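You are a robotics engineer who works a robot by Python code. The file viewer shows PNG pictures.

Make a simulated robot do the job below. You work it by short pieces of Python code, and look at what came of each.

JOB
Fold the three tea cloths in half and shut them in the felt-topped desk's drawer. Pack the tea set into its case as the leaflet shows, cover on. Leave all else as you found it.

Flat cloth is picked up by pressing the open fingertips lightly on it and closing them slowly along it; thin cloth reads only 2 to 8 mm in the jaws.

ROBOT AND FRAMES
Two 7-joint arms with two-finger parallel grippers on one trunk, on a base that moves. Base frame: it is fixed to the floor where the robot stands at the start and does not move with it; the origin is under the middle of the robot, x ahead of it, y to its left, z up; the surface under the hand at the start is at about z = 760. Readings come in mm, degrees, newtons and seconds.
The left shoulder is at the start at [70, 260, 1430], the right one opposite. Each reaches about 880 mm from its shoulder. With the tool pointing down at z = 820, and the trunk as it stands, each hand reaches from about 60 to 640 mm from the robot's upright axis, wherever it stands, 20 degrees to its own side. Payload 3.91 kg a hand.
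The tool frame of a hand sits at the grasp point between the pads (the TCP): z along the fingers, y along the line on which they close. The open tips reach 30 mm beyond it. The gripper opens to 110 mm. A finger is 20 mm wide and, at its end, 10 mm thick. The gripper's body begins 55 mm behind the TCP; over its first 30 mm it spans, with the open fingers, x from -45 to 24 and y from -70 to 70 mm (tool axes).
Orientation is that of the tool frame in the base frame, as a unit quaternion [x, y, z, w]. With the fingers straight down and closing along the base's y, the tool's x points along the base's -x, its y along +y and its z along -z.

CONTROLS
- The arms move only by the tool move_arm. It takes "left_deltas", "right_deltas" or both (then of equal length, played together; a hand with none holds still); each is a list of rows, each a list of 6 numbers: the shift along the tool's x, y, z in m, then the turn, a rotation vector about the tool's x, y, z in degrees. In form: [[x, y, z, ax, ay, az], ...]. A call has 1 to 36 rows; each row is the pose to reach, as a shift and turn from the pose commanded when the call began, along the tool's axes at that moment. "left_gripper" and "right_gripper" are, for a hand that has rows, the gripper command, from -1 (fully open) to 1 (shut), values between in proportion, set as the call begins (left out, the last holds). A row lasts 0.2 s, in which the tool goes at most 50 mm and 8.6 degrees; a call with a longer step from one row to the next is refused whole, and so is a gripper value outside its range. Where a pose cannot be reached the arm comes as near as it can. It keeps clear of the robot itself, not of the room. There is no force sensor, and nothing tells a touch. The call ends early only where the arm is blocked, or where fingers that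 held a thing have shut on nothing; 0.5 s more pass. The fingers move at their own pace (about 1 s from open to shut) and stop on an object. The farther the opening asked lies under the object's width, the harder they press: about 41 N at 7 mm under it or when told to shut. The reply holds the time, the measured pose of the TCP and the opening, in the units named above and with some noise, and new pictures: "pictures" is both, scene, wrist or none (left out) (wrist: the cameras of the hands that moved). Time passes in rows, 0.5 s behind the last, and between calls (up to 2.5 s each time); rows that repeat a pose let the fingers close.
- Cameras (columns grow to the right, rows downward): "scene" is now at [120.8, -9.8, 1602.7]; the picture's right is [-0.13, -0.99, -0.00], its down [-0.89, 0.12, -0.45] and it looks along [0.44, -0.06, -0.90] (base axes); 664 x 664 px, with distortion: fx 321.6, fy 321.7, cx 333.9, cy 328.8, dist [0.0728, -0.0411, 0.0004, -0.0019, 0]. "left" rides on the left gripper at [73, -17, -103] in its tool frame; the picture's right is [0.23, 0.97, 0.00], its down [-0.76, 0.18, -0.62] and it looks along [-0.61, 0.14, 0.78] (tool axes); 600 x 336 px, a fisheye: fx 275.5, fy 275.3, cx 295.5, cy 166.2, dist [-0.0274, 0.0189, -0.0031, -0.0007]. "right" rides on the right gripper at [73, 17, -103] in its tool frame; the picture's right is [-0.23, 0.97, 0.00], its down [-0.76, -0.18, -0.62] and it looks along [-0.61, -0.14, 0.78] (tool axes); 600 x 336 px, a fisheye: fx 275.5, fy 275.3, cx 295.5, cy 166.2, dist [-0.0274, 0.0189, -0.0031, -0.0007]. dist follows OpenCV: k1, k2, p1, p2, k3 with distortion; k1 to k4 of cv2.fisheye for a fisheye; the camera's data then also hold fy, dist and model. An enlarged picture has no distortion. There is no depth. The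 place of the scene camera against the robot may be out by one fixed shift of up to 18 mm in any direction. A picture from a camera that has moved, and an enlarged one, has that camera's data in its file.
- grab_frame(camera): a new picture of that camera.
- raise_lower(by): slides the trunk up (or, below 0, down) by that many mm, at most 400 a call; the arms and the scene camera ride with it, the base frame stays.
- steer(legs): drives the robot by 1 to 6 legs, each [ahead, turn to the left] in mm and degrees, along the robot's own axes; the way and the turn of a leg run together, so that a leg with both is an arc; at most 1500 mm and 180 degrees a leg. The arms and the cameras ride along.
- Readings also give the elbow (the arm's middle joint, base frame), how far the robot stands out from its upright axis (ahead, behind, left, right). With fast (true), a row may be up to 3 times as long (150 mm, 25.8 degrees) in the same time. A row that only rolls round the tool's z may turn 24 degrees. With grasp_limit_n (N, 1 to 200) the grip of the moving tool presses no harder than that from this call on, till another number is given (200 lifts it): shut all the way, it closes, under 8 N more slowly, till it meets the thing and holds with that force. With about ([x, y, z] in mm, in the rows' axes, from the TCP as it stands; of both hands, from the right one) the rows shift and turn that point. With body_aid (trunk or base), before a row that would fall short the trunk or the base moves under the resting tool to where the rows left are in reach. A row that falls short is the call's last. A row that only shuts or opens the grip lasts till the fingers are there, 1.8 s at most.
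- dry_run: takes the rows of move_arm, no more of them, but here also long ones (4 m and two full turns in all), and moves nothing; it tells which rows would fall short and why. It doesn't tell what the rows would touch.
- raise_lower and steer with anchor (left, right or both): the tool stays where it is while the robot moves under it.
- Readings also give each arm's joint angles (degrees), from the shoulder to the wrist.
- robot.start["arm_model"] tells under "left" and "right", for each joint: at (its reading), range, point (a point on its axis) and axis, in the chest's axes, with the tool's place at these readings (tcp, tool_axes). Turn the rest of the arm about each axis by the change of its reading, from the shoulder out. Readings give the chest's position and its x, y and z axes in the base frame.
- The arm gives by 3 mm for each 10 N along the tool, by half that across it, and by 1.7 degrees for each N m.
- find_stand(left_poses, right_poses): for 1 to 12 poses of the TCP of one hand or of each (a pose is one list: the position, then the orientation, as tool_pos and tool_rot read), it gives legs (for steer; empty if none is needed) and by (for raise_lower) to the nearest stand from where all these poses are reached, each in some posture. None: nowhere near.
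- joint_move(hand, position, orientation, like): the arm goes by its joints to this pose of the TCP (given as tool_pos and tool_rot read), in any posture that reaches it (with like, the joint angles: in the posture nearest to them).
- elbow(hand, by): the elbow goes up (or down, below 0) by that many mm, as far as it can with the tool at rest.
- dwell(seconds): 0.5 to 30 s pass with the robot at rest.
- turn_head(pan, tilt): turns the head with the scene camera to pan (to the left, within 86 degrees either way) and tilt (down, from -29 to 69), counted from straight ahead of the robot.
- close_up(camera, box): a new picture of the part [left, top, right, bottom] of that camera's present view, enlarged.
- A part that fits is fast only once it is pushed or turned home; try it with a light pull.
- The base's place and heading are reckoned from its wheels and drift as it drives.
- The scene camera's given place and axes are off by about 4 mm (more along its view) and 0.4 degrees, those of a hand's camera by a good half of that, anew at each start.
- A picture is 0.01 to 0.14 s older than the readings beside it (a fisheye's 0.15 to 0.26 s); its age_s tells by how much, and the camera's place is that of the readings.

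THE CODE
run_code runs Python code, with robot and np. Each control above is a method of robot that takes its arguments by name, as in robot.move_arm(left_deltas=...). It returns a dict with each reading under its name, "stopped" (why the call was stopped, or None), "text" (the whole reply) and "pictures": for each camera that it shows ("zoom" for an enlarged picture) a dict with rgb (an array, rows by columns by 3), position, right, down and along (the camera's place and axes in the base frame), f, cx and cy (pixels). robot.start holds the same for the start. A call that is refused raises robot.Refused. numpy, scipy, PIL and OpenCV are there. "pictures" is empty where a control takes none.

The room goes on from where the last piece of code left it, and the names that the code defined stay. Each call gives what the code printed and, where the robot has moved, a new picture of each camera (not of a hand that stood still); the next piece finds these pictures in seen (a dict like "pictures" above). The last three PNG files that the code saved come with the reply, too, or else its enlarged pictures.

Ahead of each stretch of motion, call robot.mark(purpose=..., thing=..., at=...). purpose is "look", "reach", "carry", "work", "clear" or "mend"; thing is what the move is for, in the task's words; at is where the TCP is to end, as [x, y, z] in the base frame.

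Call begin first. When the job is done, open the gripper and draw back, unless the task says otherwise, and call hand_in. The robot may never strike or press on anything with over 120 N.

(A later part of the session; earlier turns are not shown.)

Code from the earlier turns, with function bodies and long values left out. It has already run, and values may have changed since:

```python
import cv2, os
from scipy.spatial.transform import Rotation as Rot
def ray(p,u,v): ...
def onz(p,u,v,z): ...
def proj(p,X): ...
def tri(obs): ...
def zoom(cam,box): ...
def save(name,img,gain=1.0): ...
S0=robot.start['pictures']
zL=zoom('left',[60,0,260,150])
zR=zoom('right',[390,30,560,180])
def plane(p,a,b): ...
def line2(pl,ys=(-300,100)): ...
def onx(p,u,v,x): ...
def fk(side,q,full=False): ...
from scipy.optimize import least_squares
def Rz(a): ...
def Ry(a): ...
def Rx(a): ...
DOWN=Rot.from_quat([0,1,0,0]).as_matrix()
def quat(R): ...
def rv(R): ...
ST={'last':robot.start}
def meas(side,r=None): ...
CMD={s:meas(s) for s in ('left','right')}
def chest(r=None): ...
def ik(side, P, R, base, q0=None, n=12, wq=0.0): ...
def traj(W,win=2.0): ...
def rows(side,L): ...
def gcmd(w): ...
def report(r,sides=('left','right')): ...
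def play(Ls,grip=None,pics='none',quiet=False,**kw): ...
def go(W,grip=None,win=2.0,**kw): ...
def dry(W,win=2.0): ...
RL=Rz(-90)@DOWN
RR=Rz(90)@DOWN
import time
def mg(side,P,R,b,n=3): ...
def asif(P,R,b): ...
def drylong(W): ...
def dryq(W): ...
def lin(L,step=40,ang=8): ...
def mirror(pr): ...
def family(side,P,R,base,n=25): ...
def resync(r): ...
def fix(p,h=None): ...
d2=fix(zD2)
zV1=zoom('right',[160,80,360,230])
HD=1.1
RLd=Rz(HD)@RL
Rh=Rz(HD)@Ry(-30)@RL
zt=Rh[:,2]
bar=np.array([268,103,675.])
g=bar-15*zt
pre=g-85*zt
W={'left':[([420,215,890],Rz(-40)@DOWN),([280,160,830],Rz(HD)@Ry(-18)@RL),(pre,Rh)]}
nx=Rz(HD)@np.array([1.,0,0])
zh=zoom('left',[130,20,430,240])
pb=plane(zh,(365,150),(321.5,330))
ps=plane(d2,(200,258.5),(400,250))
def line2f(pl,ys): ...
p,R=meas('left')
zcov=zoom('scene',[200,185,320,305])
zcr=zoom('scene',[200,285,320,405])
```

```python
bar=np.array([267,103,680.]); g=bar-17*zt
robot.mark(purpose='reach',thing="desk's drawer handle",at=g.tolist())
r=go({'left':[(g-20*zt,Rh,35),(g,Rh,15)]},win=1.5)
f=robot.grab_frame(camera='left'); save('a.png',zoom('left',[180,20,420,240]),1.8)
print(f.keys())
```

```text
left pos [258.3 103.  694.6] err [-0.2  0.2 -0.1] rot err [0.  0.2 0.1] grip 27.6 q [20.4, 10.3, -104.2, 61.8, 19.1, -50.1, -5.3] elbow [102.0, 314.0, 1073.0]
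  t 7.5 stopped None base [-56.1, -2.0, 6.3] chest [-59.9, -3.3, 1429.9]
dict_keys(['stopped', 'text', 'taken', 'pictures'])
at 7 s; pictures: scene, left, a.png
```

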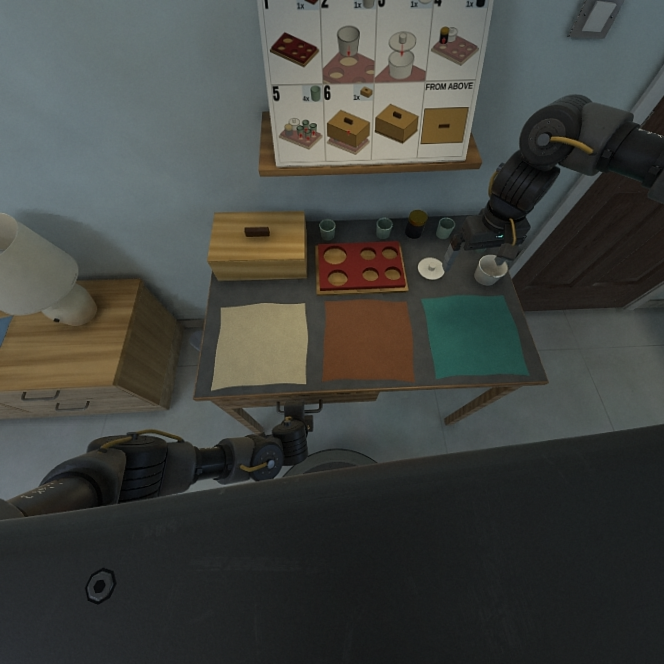

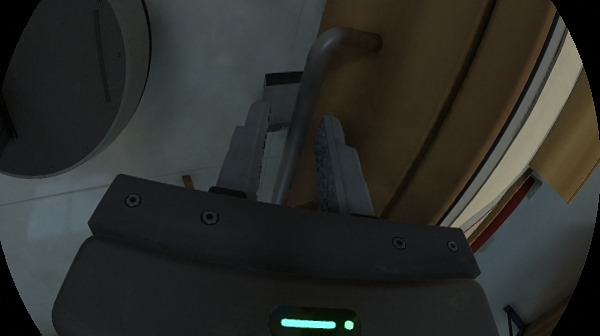

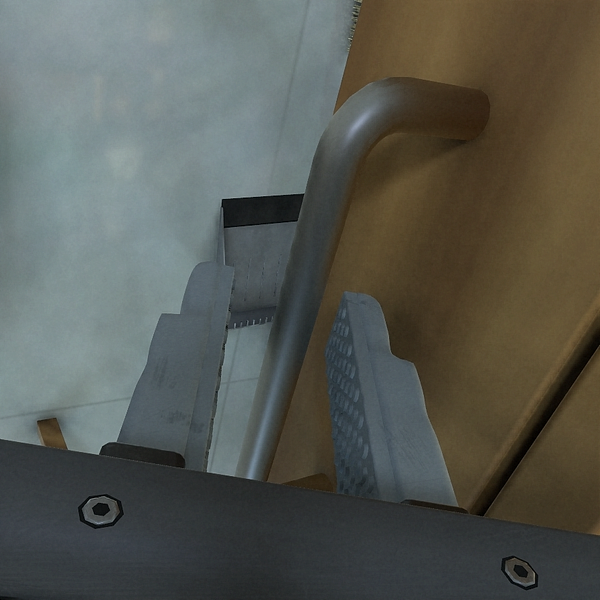

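```python
zh2=zoom('left',[180,20,420,240])
X,e=tri([(zh,433,127),(zh2,478,114)]); print('post',X,e,'bar depth past TCP',(X-32*nx-meas('left')[0])@zt)
robot.mark(purpose='work',thing="desk's drawer",at=(g-180*nx).tolist())
r=play({'left':[CMD['left']]},grip={'left':0},grasp_limit_n=28)
assert 5<r['left_grip_width']<14
r=go({'left':[(g-180*nx,Rh,25)]},win=2.5)
```

```text
post [287.  159.6 690.5] [1.3, 1.3] bar depth past TCP 2.437419054474391
  left pos [259.4 102.8 695.7] err [ 0.9 -0.   1. ] rot err [-0.1  0.1  0.4] grip 9.9 q [20.4, 10.3, -104.1, 62.0, 19.3, -50.2, -5.3] elbow [102.0, 314.0, 1074.0]
  t 8.8 stopped None base [-56.0, -2.0, 6.3] chest [-59.9, -3.4, 1429.9]
  left pos [ 78.3  98.9 695.8] err [-0.2 -0.5  1.1] rot err [-0.6 -0.1  0.1] grip 9.9 q [10.7, 9.8, -127.5, 66.2, 48.9, -58.8, -9.2] elbow [29.0, 308.0, 1056.0]
  t 11.3 stopped None base [-56.0, -2.0, 6.3] chest [-59.8, -3.6, 1430.1]
at 11 s; pictures: scene, left, 089_zoom.png
```

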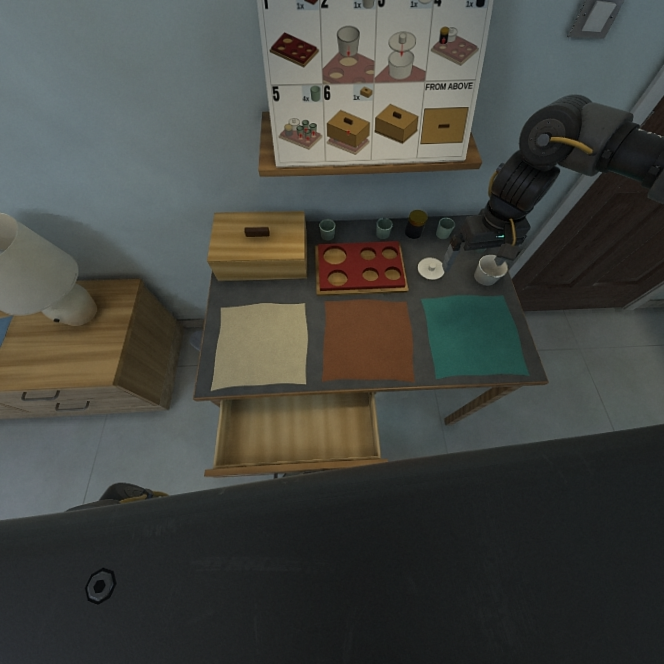

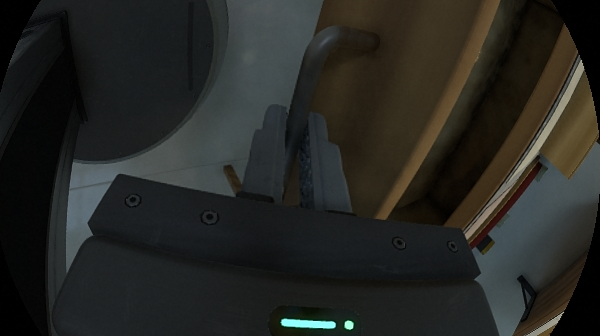

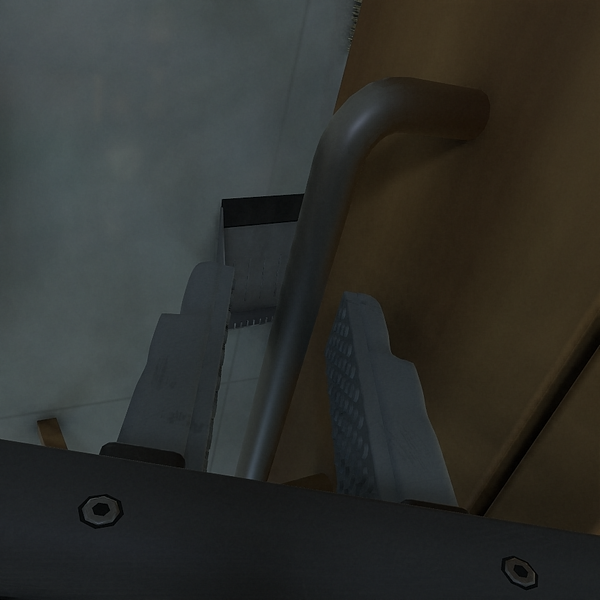

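```python
zd=zoom('scene',[195,340,395,540]); ze=zoom('left',[380,0,600,280])
save('a.png',zd,1.8); save('b.png',ze,3.5)
```

```text
at 11 s; pictures: a.png, b.png
```

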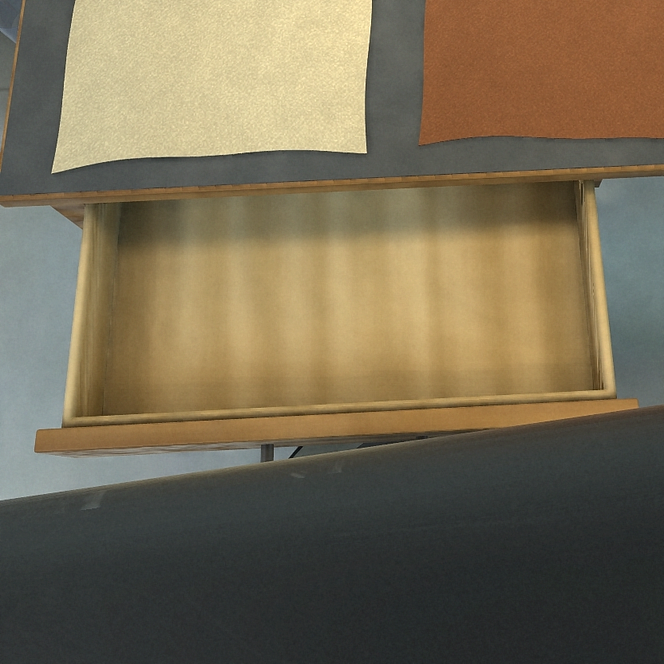

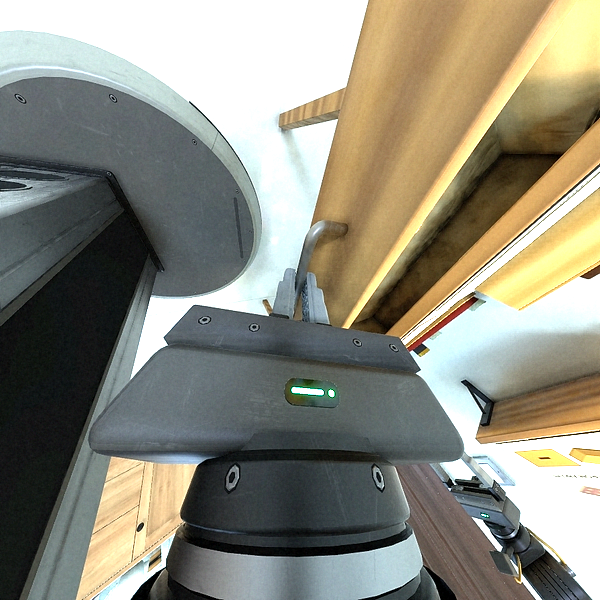

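```python
zdf=fix(zd)
for z in (735,725,715): print(z,'front panel top',onz(zdf,36,430,z),onz(zdf,35,450,z),onz(zdf,638,399,z),'box top L',onz(zdf,75,417,z),onz(zdf,96,206,z),'R',onz(zdf,603,390,z),onz(zdf,583,182,z))
for z in (660,650,640,630): print(z,'floor L',onz(zdf,103,414,z),onz(zdf,121,204,z),'R',onz(zdf,591,389,z),onz(zdf,574,184,z),'back corner',onz(ze,501,153,z),onz(ze,385,290,z))
print('floor/left wall line',line2f([plane(zdf,(103,414),(121,204))],(0,)) if 0 else '')
zf=zoom('left',[440,0,600,160]); save('a.png',zf,3.5)
print('mast',[onz(ze,108,175,z) for z in (200,250,300)],[onz(ze,163,268,z) for z in (200,250,300)])
```

```text
735 front panel top [124.7 324.3 735. ] [111.1 323.1 735. ] [ 132.9 -123.6  735. ] box top L [132.8 296.6 735. ] [291.  300.1 735. ] R [140.  -97.9 735. ] [299.2 -95.7 735. ]
725 front panel top [125.3 327.9 725. ] [111.6 326.7 725. ] [ 133.7 -125.2  725. ] box top L [133.5 299.9 725. ] [293.6 303.4 725. ] R [140.8 -99.2 725. ] [301.8 -96.9 725. ]
715 front panel top [126.  331.5 715. ] [112.1 330.3 715. ] [ 134.5 -126.7  715. ] box top L [134.3 303.2 715. ] [296.2 306.7 715. ] R [ 141.7 -100.5  715. ] [304.5 -98.2 715. ]
660 floor L [140.2 298.8 660. ] [311.6 303.2 660. ] R [147.5 -97.7 660. ] [317.8 -96.9 660. ] back corner [392.4 284.6 660. ] [356.5  40.7 660. ]
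650 floor L [140.9 301.9 650. ] [314.2 306.2 650. ] R [148.3 -98.9 650. ] [320.4 -98.1 650. ] back corner [425.7 294.4 650. ] [386.6  29.3 650. ]
640 floor L [141.7 304.9 640. ] [316.8 309.3 640. ] R [ 149.2 -100.1  640. ] [323.1 -99.2 640. ] back corner [459.  304.2 640. ] [416.8  17.9 640. ]
630 floor L [142.5 307.9 630. ] [319.5 312.4 630. ] R [ 150.1 -101.2  630. ] [ 325.8 -100.4  630. ] back corner [492.3 314.  630. ] [447.    6.4 630. ]
floor/left wall line 
mast [array([-144.6,   88.3,  200. ]), array([-131.2,   95.6,  250. ]), array([-117.8,  102.8,  300. ])] [array([-111.8, -145.2,  200. ]), array([-101.3, -117.6,  250. ]), array([-90.8, -90.1, 300. ])]
at 11 s; pictures: a.png
```

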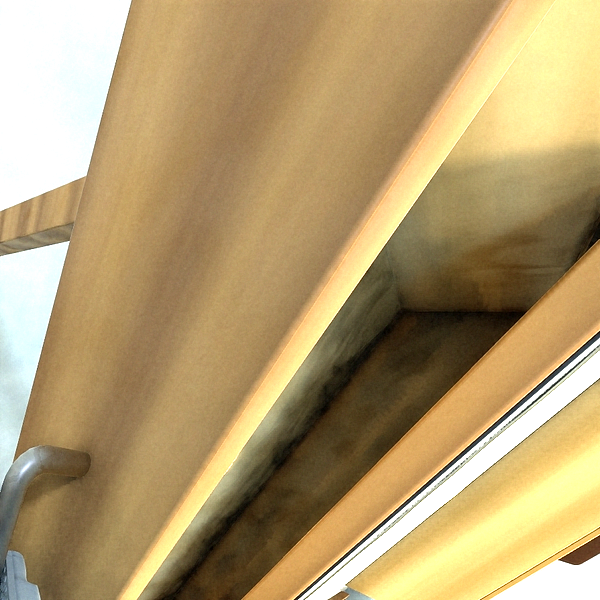

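```python
robot.mark(purpose='work',thing="desk's drawer",at=(g-225*nx).tolist())
r=go({'left':[(g-225*nx,Rh,15)]},win=1.5)
zd=zoom('scene',[195,340,395,540]); save('a.png',zd,1.8)
```

```text
left pos [ 33.6  97.9 695.8] err [ 0.1 -0.6  1.1] rot err [-0.5 -0.2  0.1] grip 9.9 q [3.7, 9.5, -125.1, 63.0, 56.6, -55.2, -16.9] elbow [-16.0, 301.0, 1053.0]
  t 12.7 stopped None base [-56.0, -2.0, 6.3] chest [-59.6, -3.6, 1430.2]
at 13 s; pictures: scene, left, a.png
```

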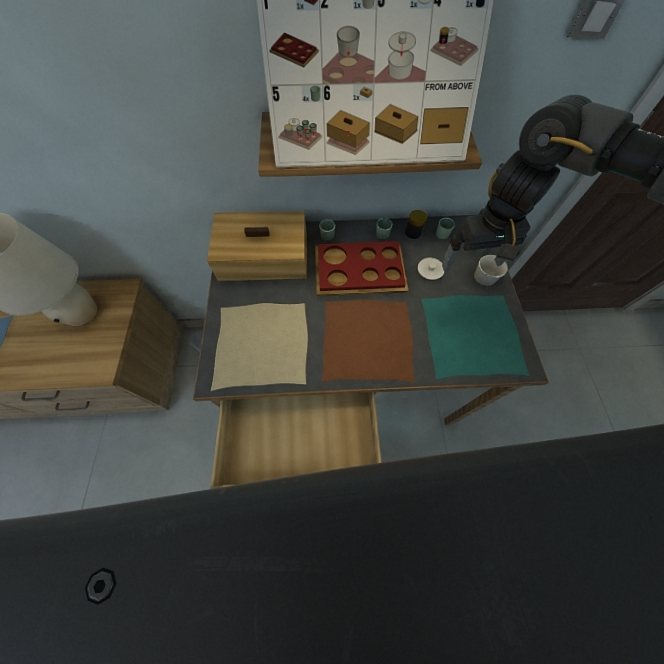

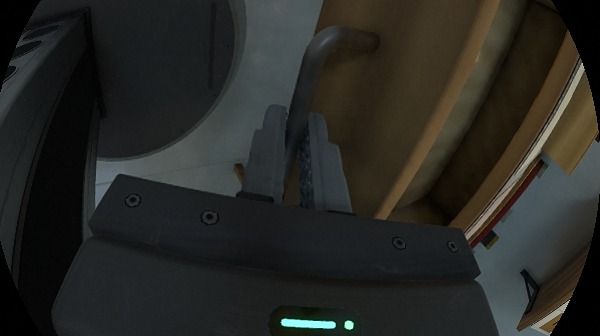

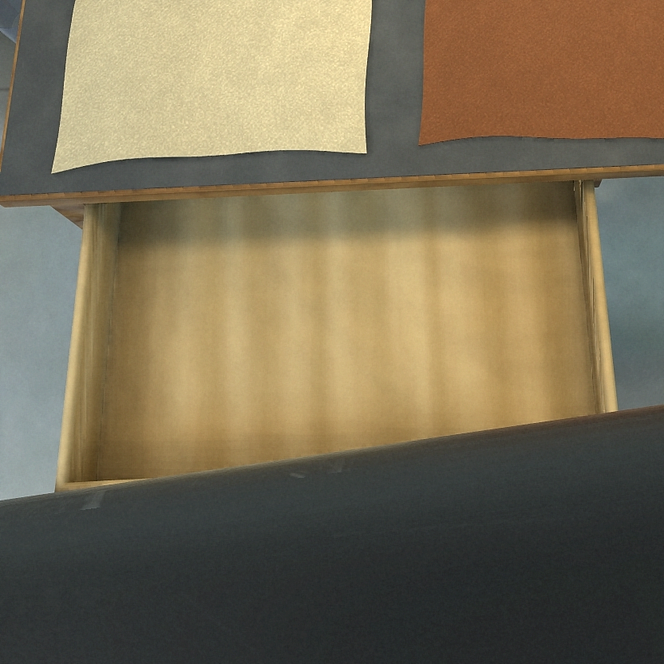

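```python
def outline(p,seed,z=761,tol=0.035):
    a=cv2.GaussianBlur(p['rgb'].astype(np.float32),(0,0),1.2); s=a.sum(2,keepdims=True)+1e-6; ch=a/s
    c0=ch[seed[1]-5:seed[1]+5,seed[0]-5:seed[0]+5].reshape(-1,3).mean(0)
    gray=np.array([1,1,1])/3.; d=np.linalg.norm(ch-c0,axis=2); tol=min(0.5*np.linalg.norm(c0-gray),0.08)
    m=(d<tol).astype(np.uint8); m=cv2.morphologyEx(m,cv2.MORPH_OPEN,np.ones((3,3)))
    n,lab=cv2.connectedComponents(m); m=(lab==lab[seed[1],seed[0]]).astype(np.uint8)
    c=max(cv2.findContours(m,cv2.RETR_EXTERNAL,cv2.CHAIN_APPROX_NONE)[0],key=len)[:,0]
    return np.array([onz(p,u,v,z) for u,v in c])[:,:2]
def midline(O):
    y0,y1=O[:,1].min(),O[:,1].max(); ys=np.linspace(y0+22,y1-22,9); rowsx=[]
    for y in ys:
        s=O[np.abs(O[:,1]-y)<1.5][:,0]; rowsx.append((y,s.min(),s.max(),(s.min()+s.max())/2))
    rowsx=np.array(rowsx); k=np.polyfit(rowsx[:,0],rowsx[:,3],1)
    xm=rowsx[:,3].mean(); yc=np.mean([(lambda s:(s.min()+s.max())/2)(O[np.abs(O[:,0]-x)<1.5][:,1]) for x in np.linspace(xm-100,xm+100,9)])
    return np.array([np.polyval(k,yc),yc]),-np.degrees(np.arctan(k[0])),rowsx
CL={}
for name,box in (('cream',[200,285,320,405]),('rust',[310,280,430,400]),('teal',[412,275,537,400])):
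    p=fix(zoom('scene',box)); O=outline(p,(330,330)); c,a,rx=midline(O); CL[name]=(c,a)
    print(name,c,round(a,2),'\n',rx.T)
c,a=CL['cream']
def pinch(c,a,z,half=80):
    e=Rz(a)@np.array([0,1.,0]); C=np.array([c[0],c[1],z])
    return {'left':(C+half*e,Rz(a)@RL),'right':(C-half*e,Rz(a)@RR)}
P=pinch(c,a,1010)
p0=CMD['left'][0]
W={'left':[(p0-22*zt,Rh,20),(p0-22*zt+[5,10,70],Rz(HD)@Ry(-20)@RL),([220,200,900],RLd),P['left']],
   'right':[CMD['right'],CMD['right'],([500,-120,1020],Rz(50)@DOWN),P['right']]}
dry(W)
```

```text
cream [448.1 205.3] 1.68 
 [[ 97.6 124.8 152.1 179.3 206.5 233.7 260.9 288.1 315.4]
 [321.9 324.7 325.5 323.9 322.6 322.5 322.3 320.1 315. ]
 [574.9 573.2 574.6 577.3 579.4 577.  572.8 569.1 567.4]
 [448.4 449.  450.1 450.6 451.  449.7 447.5 444.6 441.2]]
rust [453.1 -96. ] -2.43 
 [[-203.8 -176.4 -149.1 -121.7  -94.3  -67.   -39.6  -12.3   15.1]
 [ 319.8  324.2  327.5  328.3  328.6  329.9  332.3  332.6  329.9]
 [ 570.9  572.3  576.3  580.4  583.1  582.   580.1  579.1  579.3]
 [ 445.4  448.3  451.9  454.4  455.9  456.   456.2  455.8  454.6]]
teal [ 458.6 -397. ] 0.53 
 [[-504.6 -477.8 -450.9 -424.1 -397.3 -370.5 -343.7 -316.9 -290. ]
 [ 331.5  334.4  335.7  334.9  333.6  333.8  334.6  333.3  328.8]
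 [ 582.4  581.2  583.3  586.8  588.3  587.7  583.8  580.5  579.3]
 [ 456.9  457.8  459.5  460.9  461.   460.8  459.2  456.9  454.1]]
16 rows: left hand would fall short: row 14, 15, 16 (row 14: joint 6 at its end (1 is at the shoulder); short by 22.0 mm and 0.0 degrees; another posture of the arm reaches the last pose; with body_aid the robot looks for a place from which the rows are in reach)
at 13 s; pictures: scene, 099_zoom.png, 100_zoom.png, 101_zoom.png
```

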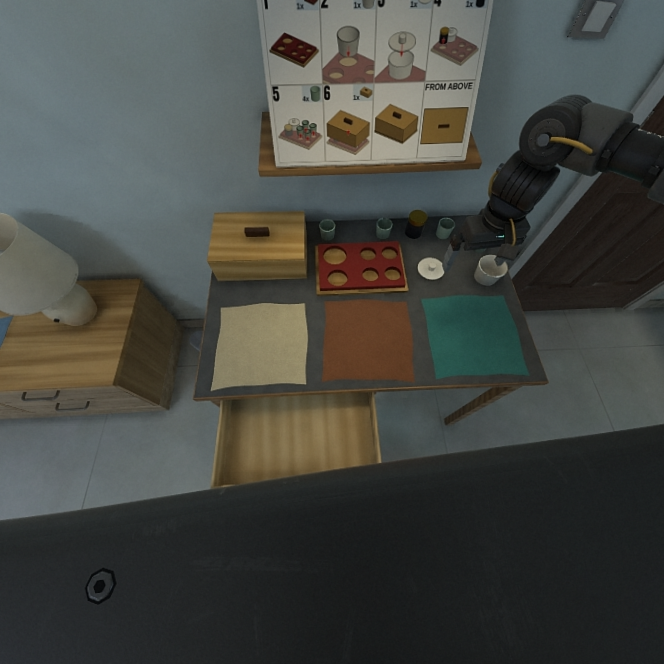

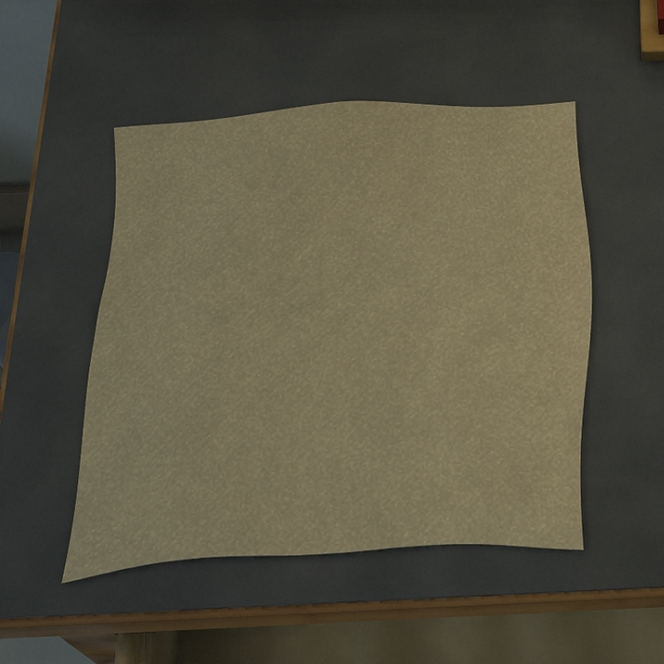

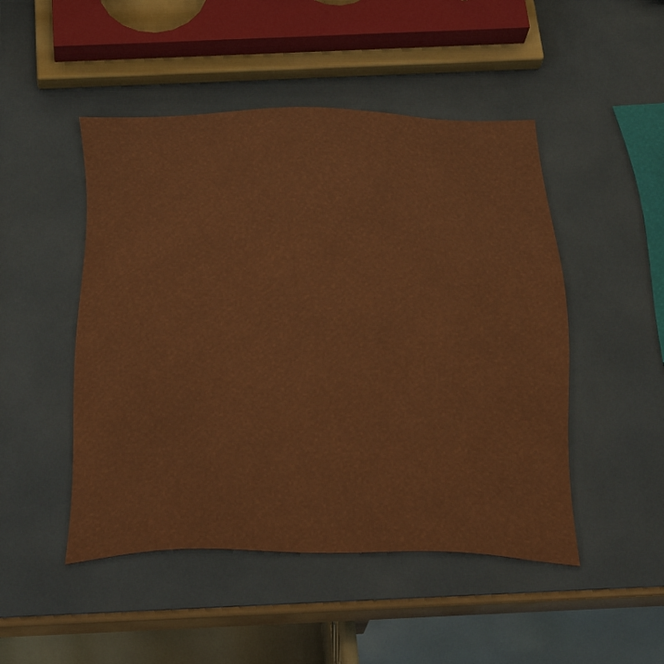

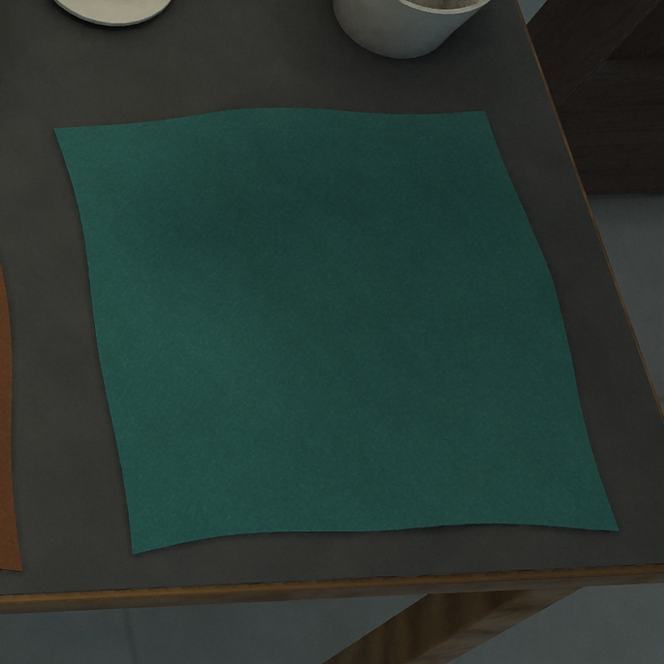

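```python
def bnow():
    c,Rc=chest(); return (c[0],c[1],np.degrees(np.arctan2(Rc[1,0],Rc[0,0])),c[2])
b=bnow(); print(b)
fam=family('left',*P['left'],b)
for q,e in fam: print(q,e)
q_now=np.array(ST['last']['left_joint angles'])
ret=(p0-22*zt+[5,10,80],Rz(HD)@Ry(-20)@RL)
qr,e,m=ik('left',*ret,b,q0=q_now,wq=0.02); print('retreat',qr,e,m)
qt,e,m=ik('left',*P['left'],b); print('target',qt,e,m)
def jpath(side,q0,q1,b,n=11):
    for s in np.linspace(0,1,n):
        p,R,pts,_=fk(side,q0+(q1-q0)*s,True); T=Rz(b[2]); c=np.array([b[0],b[1],b[3]])
        print(round(s,2),T@p+c,'z axis',(T@R)[:,2]*100,'elbow',T@pts[3]+c)
jpath('left',qr,qt,b)
```

```text
(np.float64(-59.6), np.float64(-3.6), np.float64(6.061788788728641), np.float64(1430.2))
[ 68.8  29.1 -83.7  83.3 -83.4 -17.8  47.8] [ 287.4  453.  1308.5]
[ 69.2  29.1 -84.5  83.4 -83.  -17.4  48. ] [ 288.   453.2 1310.4]
[ 70.1  29.2 -86.2  83.7 -81.9 -16.5  48.4] [ 289.3  453.6 1314.6]
[ 70.3  29.2 -86.6  83.8 -81.6 -16.3  48.5] [ 289.6  453.7 1315.5]
[ 72.2  29.2 -90.3  84.4 -79.3 -14.5  49.4] [ 292.5  454.2 1324.5]
[ 73.1  29.2 -92.   84.6 -78.2 -13.7  49.9] [ 293.9  454.3 1328.7]
[ 73.3  29.2 -92.4  84.7 -78.  -13.5  50. ] [ 294.2  454.3 1329.6]
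[ 73.5  29.2 -92.8  84.8 -77.7 -13.3  50.1] [ 294.5  454.3 1330.7]
[  79.    28.5 -103.5   86.4  -70.6   -8.4   53.2] [ 303.3  451.8 1357.3]
[  86.2   26.2 -117.7   88.5  -60.6   -2.6   58. ] [ 315.2  441.3 1392.7]
[  89.9   24.2 -125.4   89.5  -54.6    0.2   61. ] [ 321.7  431.7 1411.9]
[  90.1   24.1 -125.7   89.5  -54.3    0.4   61.1] [ 322.   431.2 1412.8]
[ 98.8 -22.9 146.8  91.9  36.5   6.6 107.6] [ 349.1  169.4 1458.9]
retreat [   4.7   16.9 -120.3   94.6   81.1  -67.3  -54.3] 0.0 2.9
target [  84.3   27.  -113.9   87.9  -63.4   -4.1   56.7] 0.0 20.6
0.0 [ 27.6 108.3 793.7] z axis [ 34.2   0.6 -94. ] elbow [ -11.7  347.9 1060.3]
0.1 [109.   88.  795.5] z axis [ 47.9 -10.5 -87.2] elbow [  38.4  359.6 1067.5]
0.2 [177.3  69.3 803.2] z axis [ 55.  -22.8 -80.4] elbow [  86.7  371.1 1081.8]
0.3 [233.3  56.6 813.2] z axis [ 55.7 -34.2 -75.7] elbow [ 132.4  382.3 1102.7]
0.4 [279.4  53.7 823.8] z axis [ 51.5 -42.8 -74.3] elbow [ 174.5  393.1 1130. ]
0.5 [318.5  63.4 835.4] z axis [ 44.  -47.1 -76.5] elbow [ 212.1  403.4 1162.8]
0.6 [353.   87.  850.4] z axis [ 34.9 -46.2 -81.5] elbow [ 244.5  413.1 1200.6]
0.7 [384.2 124.  872.3] z axis [ 25.7 -40.1 -87.9] elbow [ 271.1  422.1 1242.5]
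0.8 [411.4 172.  904.6] z axis [ 16.8 -29.3 -94.1] elbow [ 291.4  430.5 1287.5]
0.9 [432.9 227.4 950.1] z axis [  8.4 -15.4 -98.5] elbow [ 305.1  438.1 1334.8]
1.0 [ 445.7  285.3 1010. ] z axis [   0.   -0. -100.] elbow [ 312.   444.9 1383.3]
at 13 s; pictures: none, as the robot has not moved
```

```python
W={'left':[(p0,Rh,20),(p0-24*zt,Rh,16),(p0-24*zt+[8,10,60],Rz(HD)@Ry(-20)@RL),([170,190,900],RLd)]}
Ls=traj(W,2.0); Ls['left']=[CMD['left']]*1+Ls['left']
print(dryq(Ls))
robot.mark(purpose='clear',thing="desk's drawer handle",at=[170,190,900])
r=play(Ls,grip={'left':28},grasp_limit_n=200)
q_now=np.array(r['left_joint angles']); jpath('left',q_now,qt,bnow())
```

```text
every row is in reach
  left pos [168.8 189.9 900.1] err [-1.2 -0.1  0.1] rot err [-0.1 -0.1 -0.3] grip 27.9 q [-11.8, 19.3, -44.3, 121.3, 29.1, -100.5, -76.6] elbow [-82.0, 361.0, 1069.0]
  t 16.0 stopped None base [-56.0, -2.0, 6.3] chest [-60.1, -3.3, 1430.0]
0.0 [168.7 189.8 900.4] z axis [   0.2   -0.2 -100. ] elbow [ -81.8  361.4 1068.9]
0.1 [245.8 159.  912.5] z axis [ 24.7  -0.6 -96.9] elbow [ -24.1  370.1 1065.8]
0.2 [307.9 121.3 931.8] z axis [ 44.3  -7.8 -89.3] elbow [  32.9  379.  1072.2]
0.3 [351.5  83.1 950.6] z axis [ 55.9 -19.5 -80.6] elbow [  87.7  388.  1087.6]
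0.4 [377.9  52.5 962.7] z axis [ 58.7 -32.3 -74.3] elbow [ 139.   397.1 1111.6]
0.5 [392.2  37.6 965.3] z axis [ 54.1 -42.4 -72.6] elbow [ 185.4  406.  1143.4]
0.6 [401.1  44.6 960.1] z axis [ 44.7 -46.9 -76.2] elbow [ 225.9  414.7 1182.1]
0.7 [410.1  76.3 953.7] z axis [ 33.2 -43.9 -83.5] elbow [ 259.5  423.1 1226.7]
0.8 [421.9 131.4 954.8] z axis [ 21.7 -33.5 -91.7] elbow [ 285.3  431.  1275.9]
0.9 [435.1 204.1 971.8] z axis [ 10.8 -17.7 -97.8] elbow [ 302.7  438.4 1328.5]
1.0 [ 445.2  285.6 1009.8] z axis [   0.   -0. -100.] elbow [ 311.4  445.3 1383.1]
at 16 s; pictures: scene, left
```

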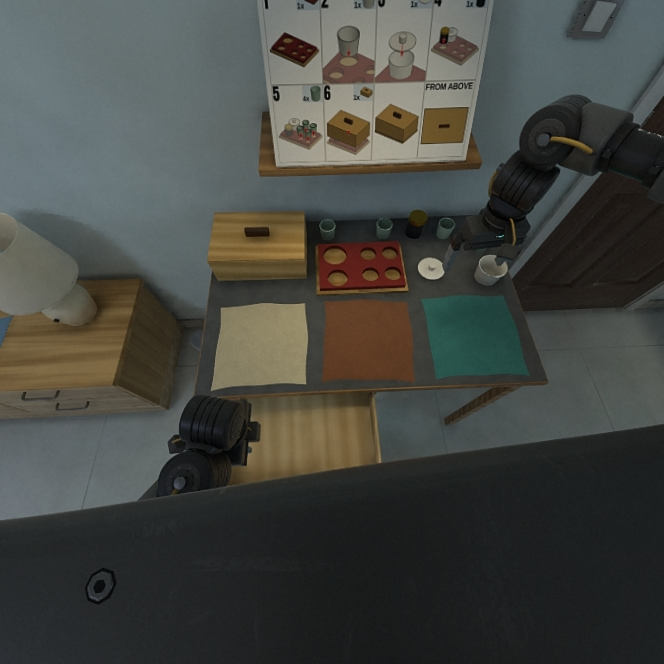

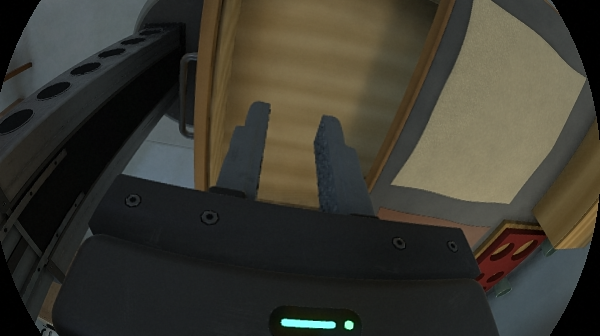

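```python
S3=dict(seen); z3a=zoom('left',[160,0,460,220]); z3b=zoom('left',[380,0,600,220]); save('a.png',z3a,1.6); save('b.png',z3b,1.6)
Pf=pinch(c,a,790)
robot.mark(purpose='reach',thing='cream tea cloth',at=Pf['left'][0].tolist())
try:
    r=robot.joint_move(hand='left',position=P['left'][0].tolist(),orientation=quat(P['left'][1]),like=[float(x) for x in qt]); resync(r)
    print(r['text'][-300:])
except robot.Refused as e: print('refused',e)
```

```text
left pos [ 446.6  285.7 1009.7] err [0. 0. 0.] rot err [0. 0. 0.] grip 27.9 q [82.7, 27.5, -110.9, 87.1, -65.4, -5.1, 55.5] elbow [309.0, 447.0, 1376.0]
  right pos [ 515.4 -312.9 1036.5] err [0. 0. 0.] rot err [0. 0. 0.] grip 110.1 q [73.3, 43.9, -86.7, 82.5, -80.0, -10.7, 127.2] elbow [343.0, -464.0, 1348.0]
  t 19.8 stopped None base [-56.0, -2.0, 6.3] chest [-59.8, -3.3, 1430.7]
, -464.0, 1348.0]
trunk travel left (down, up): [-940.0, 0.0]
robot x, y, heading: [-56.0, -2.0, 6.3]
stands out: [610.0, 280.0, 490.0, 570.0]
chest position: [-59.8, -3.3, 1430.7]
chest axes: [[0.9944, 0.1057, -0.0002], [-0.1057, 0.9944, 0.0001], [0.0002, -0.0001, 1.0]]
head pan, tilt: [-7.7, 63.5]
at 20 s; pictures: scene, left, a.png, b.png
```

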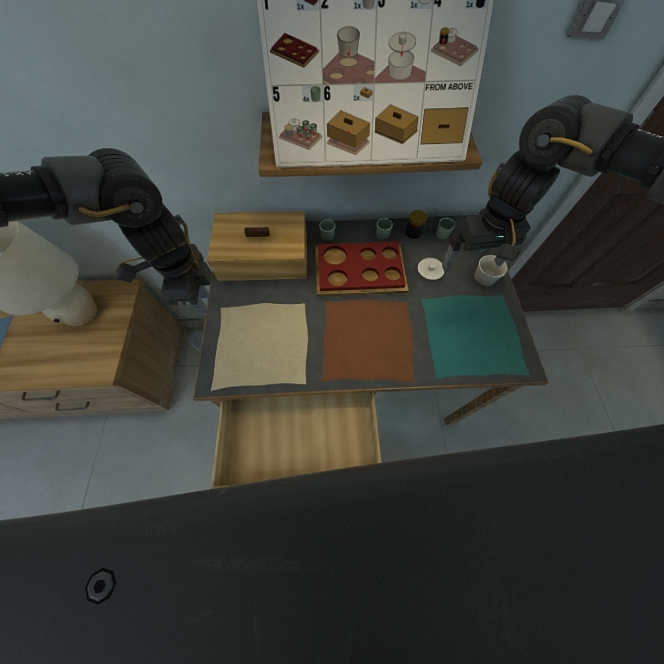

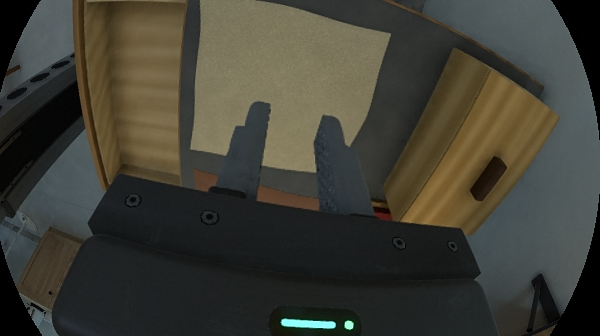

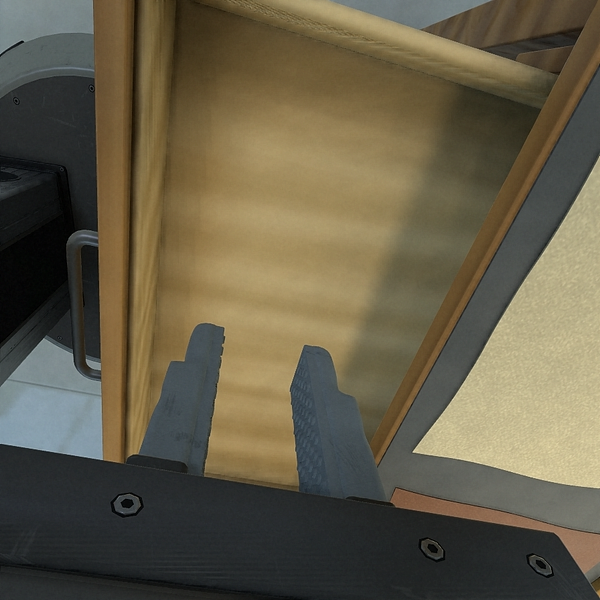

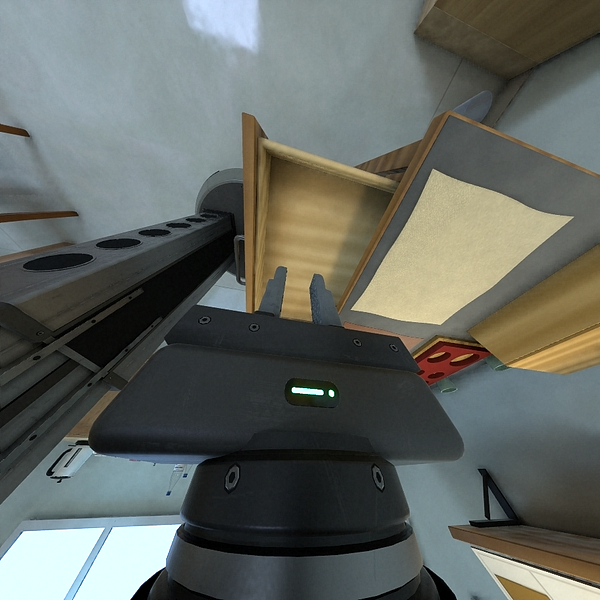

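```python
S4=dict(seen); z4a=zoom('left',[70,60,210,200]); z4b=zoom('left',[180,0,400,200]); z4c=zoom('left',[380,30,570,240]); save('a.png',z4a,1.8); save('b.png',z4b,1.5); save('c.png',z4c,1.6)
```

```text
at 20 s; pictures: a.png, b.png, c.png
```

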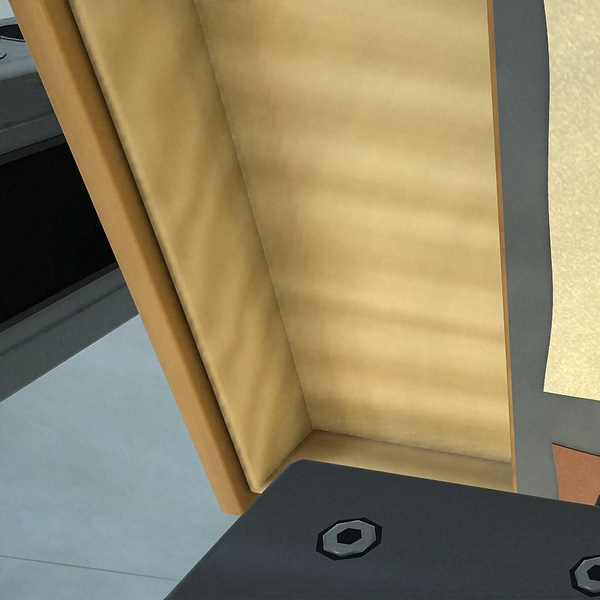

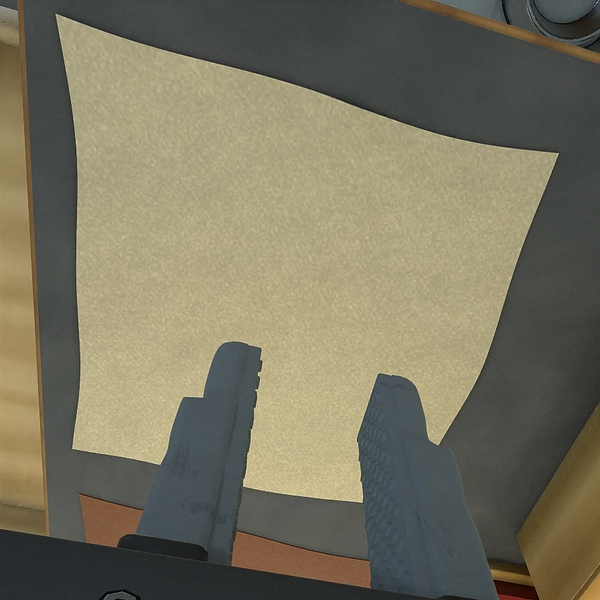

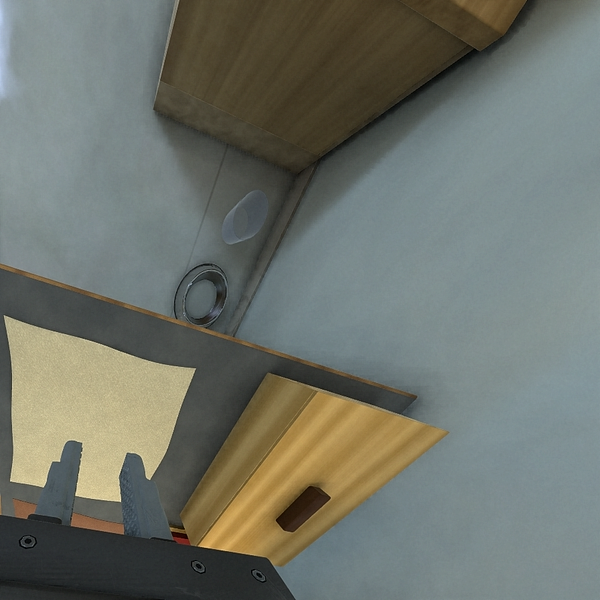

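```python
# general bundle: pictures are tagged with camera and stand
PIC={}
def tag(name,p,cam,stand,h): PIC[name]=(p,cam,stand,h)
for n_ in ('zA','zB','zC','zT','zF','zG','zH'): tag(n_,globals()[n_],'scene',0,0.)
tag('zL',zL,'left',0,0); tag('zR',zR,'right',0,0); tag('R0',S0['right'],'right',0,0); tag('L0',S0['left'],'left',0,0)
for n_ in ('zD2','zT1','zU1','zcr','zcov'): tag(n_,globals()[n_],'scene',1,6.06)
for n_ in ('zh','zh2','z3a','z3b','z4a','z4b','z4c'): tag(n_,globals()[n_],'left',1,6.06)
tag('zV1',zV1,'right',1,6.06)
OBS={
'rustFL':[('zL',538,215),('zR',409,173),('zT',138,583),('zB',71,146),('zT1',109,555)],
'rustFR':[('zL',106,82),('zR',38,249),('zT',600,543),('zB',469,112),('zT1',564,558)],
'rustNL':[('zB',96,553),('zD2',435,72),('z4a',552,443),('z4b',80,493),('z3a',395,488)],
'redNL':[('zL',550,276),('zR',438,221),('zT',105,513),('zT1',83,485)],
'redNR':[('zL',106,175),('zR',48,316),('zT',587,448),('zT1',558,466)],
'redFL':[('zL',537,490),('zR',336,423),('zT',73,257),('zT1',76,241)],
'redFR':[('zL',216,435),('zR',45,478),('zT',521,203),('zT1',516,226)],
'creamNR':[('zA',531,463),('zD2',341,87),('zcr',583,549),('zh',507,380),('z3a',412,452),('z4a',543,391),('z4b',72,448)],
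'creamNL':[('zA',119,535),('zcr',62,582),('z4b',55,13),('z3b',433,168)],
'creamFL':[('zcr',114,127),('z4b',559,154),('z3b',574,216),('L0',446.3,46.3)],
'creamFR':[('zA',493,104),('zcr',576,101),('zR',510,139),('z3b',441,326)],
'tealFL':[('zC',60,163),('zU1',122,573),('zV1',521,83),('zL',26,75)],
'tealFR':[('zC',391,118),('zU1',571,555),('zV1',65,147),('zF',358,622)],
}
ONDESK=lambda k:k.startswith(('rust','cream','teal'))
# points fixed to the tools: (picture, true place, u, v)
def toolpt(r,side,x): p,R=meas(side,r); return p+R@np.array(x,float)
KNOWN=[('zF',toolpt(robot.start,'right',[8,60,29]),135,457.5),('zF',toolpt(robot.start,'right',[8,-60,29]),448.5,424.5),('zG',toolpt(robot.start,'left',[8,-60,29]),530.5,522)]
NST=2
def cal(p,cam,stand,h,x):
    i={'scene':0,'left':6,'right':12}[cam]; q=dict(p)
    A=np.array([p['right'],p['down'],p['along']]).T; u,_,vt=np.linalg.svd(A); A=u@vt
    pos=np.array(p['position'],float)+A@x[i:i+3]
    if cam=='scene': pos=pos+Rz(h)@x[18:21]
    A=A@Rot.from_rotvec(np.radians(x[i+3:i+6])).as_matrix()
    if stand is not None and stand!=REF:
        d=x[22+3*stand:25+3*stand]; T=Rz(d[2]); pos=T@pos+[d[0],d[1],0]; A=T@A
    q['position']=pos; q['right'],q['down'],q['along']=A.T; return q
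REF=1
def bundle(show=True,deskprior=(761.5,4)):
    names=list(OBS); X0=[tri([(PIC[n][0],u,v) for n,u,v in OBS[k]])[0] for k in names]; nb=22+3*NST
    def f(x,det=False):
        P={n:cal(*PIC[n],x) for n in PIC}; res=[]; D=[]
        def add(n,X,u,v,s=0.5):
            p=P[n]; d=ray(p,u,v); w=X-p['position']; e=w-d*(w@d); sg=np.hypot(s,np.linalg.norm(w)*1.0/p['f']); res.extend(e/sg); return round(float(np.linalg.norm(e)),1)
        for j,k in enumerate(names):
            X=x[nb+3*j:nb+3*j+3]; D.append((k,X,[(n,add(n,X,u,v)) for n,u,v in OBS[k]]))
            if ONDESK(k): res.append((X[2]-x[21])/0.7)
        for n,X,u,v in KNOWN: D.append(('known',X,[(n,add(n,X,u,v,1.0))]))
        res.extend(x[0:3]/[3,3,5]); res.extend(x[3:6]/0.3)
        for i in (6,12): res.extend(x[i:i+3]/[1.7,1.7,2.7]); res.extend(x[i+3:i+6]/0.18)
        res.extend(x[18:21]/10); res.append((x[21]-deskprior[0])/deskprior[1]); res.extend(x[22:nb]/np.tile([4,4,.5],NST))
        return D if det else np.array(res)
    x0=np.r_[np.zeros(21),761,np.zeros(3*NST),np.ravel(X0)]
    s=least_squares(f,x0,loss='soft_l1'); x=s.x
    if show:
        with np.printoptions(precision=2): print('scene',x[:6],x[18:21],'\nleft',x[6:12],'\nright',x[12:18],'\ndesk',x[21],'stands',x[22:nb],'cost',s.cost)
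        for d in f(x,True): print(*d)
    return x[:nb],{k:x[nb+3*j:nb+3*j+3] for j,k in enumerate(names)}
t0=time.time(); XC,PTS=bundle(); print(time.time()-t0)
def C(p,cam,stand=None,h=None): return cal(p,cam,stand,bnow()[2] if h is None else h,XC)
print('floor edge',line2f([plane(C(z4a,'left'),(197,0),(313,430)),plane(C(z3a,'left'),(178,0),(152,390))],(-99,100,300)))
print('floor corner',[onz(C(z4a,'left'),313,430,z) for z in (635,645,655)])
```

```text
scene [-0.71 -0.2   0.85  0.07  0.01 -0.42] [ 5.13 10.25 -1.83] 
left [ 1.19 -0.5  -3.76 -0.08  0.01 -0.21] 
right [-2.17 -0.41 -0.42 -0.02 -0.24 -0.32] 
desk 759.7682060447722 stands [ 0.47 -0.11 -0.03 -0.    0.   -0.  ] cost 19.927907992008876
rustFL [580.6  25.1 760.2] [('zL', 0.6), ('zR', 2.4), ('zT', 0.2), ('zB', 0.1), ('zT1', 0.3)]
rustFR [ 573.4 -224.8  759.9] [('zL', 1.1), ('zR', 0.9), ('zT', 0.5), ('zB', 0.4), ('zT1', 0.5)]
rustNL [328.   34.1 759.5] [('zB', 0.3), ('zD2', 0.7), ('z4a', 0.4), ('z4b', 0.7), ('z3a', 0.5)]
redNL [610.3  38.3 785.2] [('zL', 1.5), ('zR', 0.2), ('zT', 0.6), ('zT1', 0.2)]
redNR [ 617.6 -222.5  785.4] [('zL', 0.6), ('zR', 0.4), ('zT', 0.5), ('zT1', 0.5)]
redFL [779.8  42.1 786.7] [('zL', 0.3), ('zR', 1.0), ('zT', 0.5), ('zT1', 0.6)]
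redFR [ 785.3 -217.4  787.8] [('zL', 0.6), ('zR', 0.1), ('zT', 0.1), ('zT1', 0.3)]
creamNR [321.6  76.2 759.7] [('zA', 0.5), ('zD2', 1.2), ('zcr', 1.4), ('zh', 0.7), ('z3a', 0.5), ('z4a', 0.2), ('z4b', 0.2)]
creamNL [310.2 326.7 759.8] [('zA', 0.4), ('zcr', 0.4), ('z4b', 0.2), ('z3b', 0.7)]
creamFL [563.  335.4 759.7] [('zcr', 0.6), ('z4b', 0.4), ('z3b', 0.5), ('L0', 1.0)]
creamFR [574.2  84.9 759.8] [('zA', 0.4), ('zcr', 0.5), ('zR', 0.9), ('z3b', 4.1)]
tealFL [ 582.2 -270.   759.5] [('zC', 0.1), ('zU1', 0.4), ('zV1', 0.7), ('zL', 0.6)]
tealFR [ 588.2 -519.2  759.8] [('zC', 0.5), ('zU1', 0.6), ('zV1', 0.5), ('zF', 0.7)]
known [ 531.7 -308.6 1007.6] [('zF', 0.4)]
known [ 531.7 -428.6 1007.6] [('zF', 0.3)]
known [ 614.2   56.  1000.3] [('zG', 1.0)]
3.768869638442993
floor edge [array([101.1, -99. , 648.6]), array([ 95.1, 100. , 646.6]), array([ 89.1, 300. , 644.6])]
floor corner [array([  91.8, -119.8,  635. ]), array([  98.7, -109.8,  645. ]), array([105.7, -99.8, 655. ])]
at 20 s; pictures: none, as the robot has not moved
```

```python
for name,box in (('cream',[200,285,320,405]),('rust',[310,280,430,400]),('teal',[412,275,537,400])):
    p=C(zoom('scene',box),'scene'); O=outline(p,(330,330),z=760); c,a,rx=midline(O); CL[name]=(c,a); print(name,c,round(a,2))
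r=robot.raise_lower(by=-150); resync(r)
c,a=CL['cream']
P=pinch(c,a,802); 
W={'left':[(P['left'][0]+[0,0,50],P['left'][1]),(P['left'][0]+[0,0,35],P['left'][1]),P['left']+(20,)],
   'right':[([480,-60,870],Rz(60)@DOWN),(P['right'][0]+[0,-10,35],P['right'][1]),P['right']+(20,)]}
dry(W)
def both(pl): 
    return {s:[pp[s]+(v,) for pp,v in pl] for s in ('left','right')}
W2=both([(pinch(c,a,786),45),(pinch(c,a,900),45),(pinch([270,150],HD,880),45),(pinch([265,150],HD,760),45),(pinch([140,150],HD,695),45)])
dry({s:W[s]+W2[s] for s in W})
```

```text
cream [446.8 203.4] 2.15
rust [454.2 -97.6] -1.99
teal [ 462.1 -398.7] 1.03
  left pos [446.  285.4 860.7] err [0. 0. 0.] rot err [0. 0. 0.] grip 27.9 q [82.7, 27.4, -110.9, 87.1, -65.4, -5.2, 55.4] elbow [309.0, 447.0, 1227.0]
  right pos [ 515.3 -312.7  886.8] err [0. 0. 0.] rot err [0. 0. 0.] grip 110.1 q [73.0, 43.9, -86.3, 82.2, -80.1, -11.0, 127.0] elbow [343.0, -463.0, 1198.0]
  t 22.2 stopped None base [-56.0, -2.0, 6.3] chest [-60.4, -3.2, 1282.1]
15 rows: every row is in reach
28 rows: every row is in reach
at 22 s; pictures: scene, right, left, 114_zoom.png, 115_zoom.png, 116_zoom.png
```

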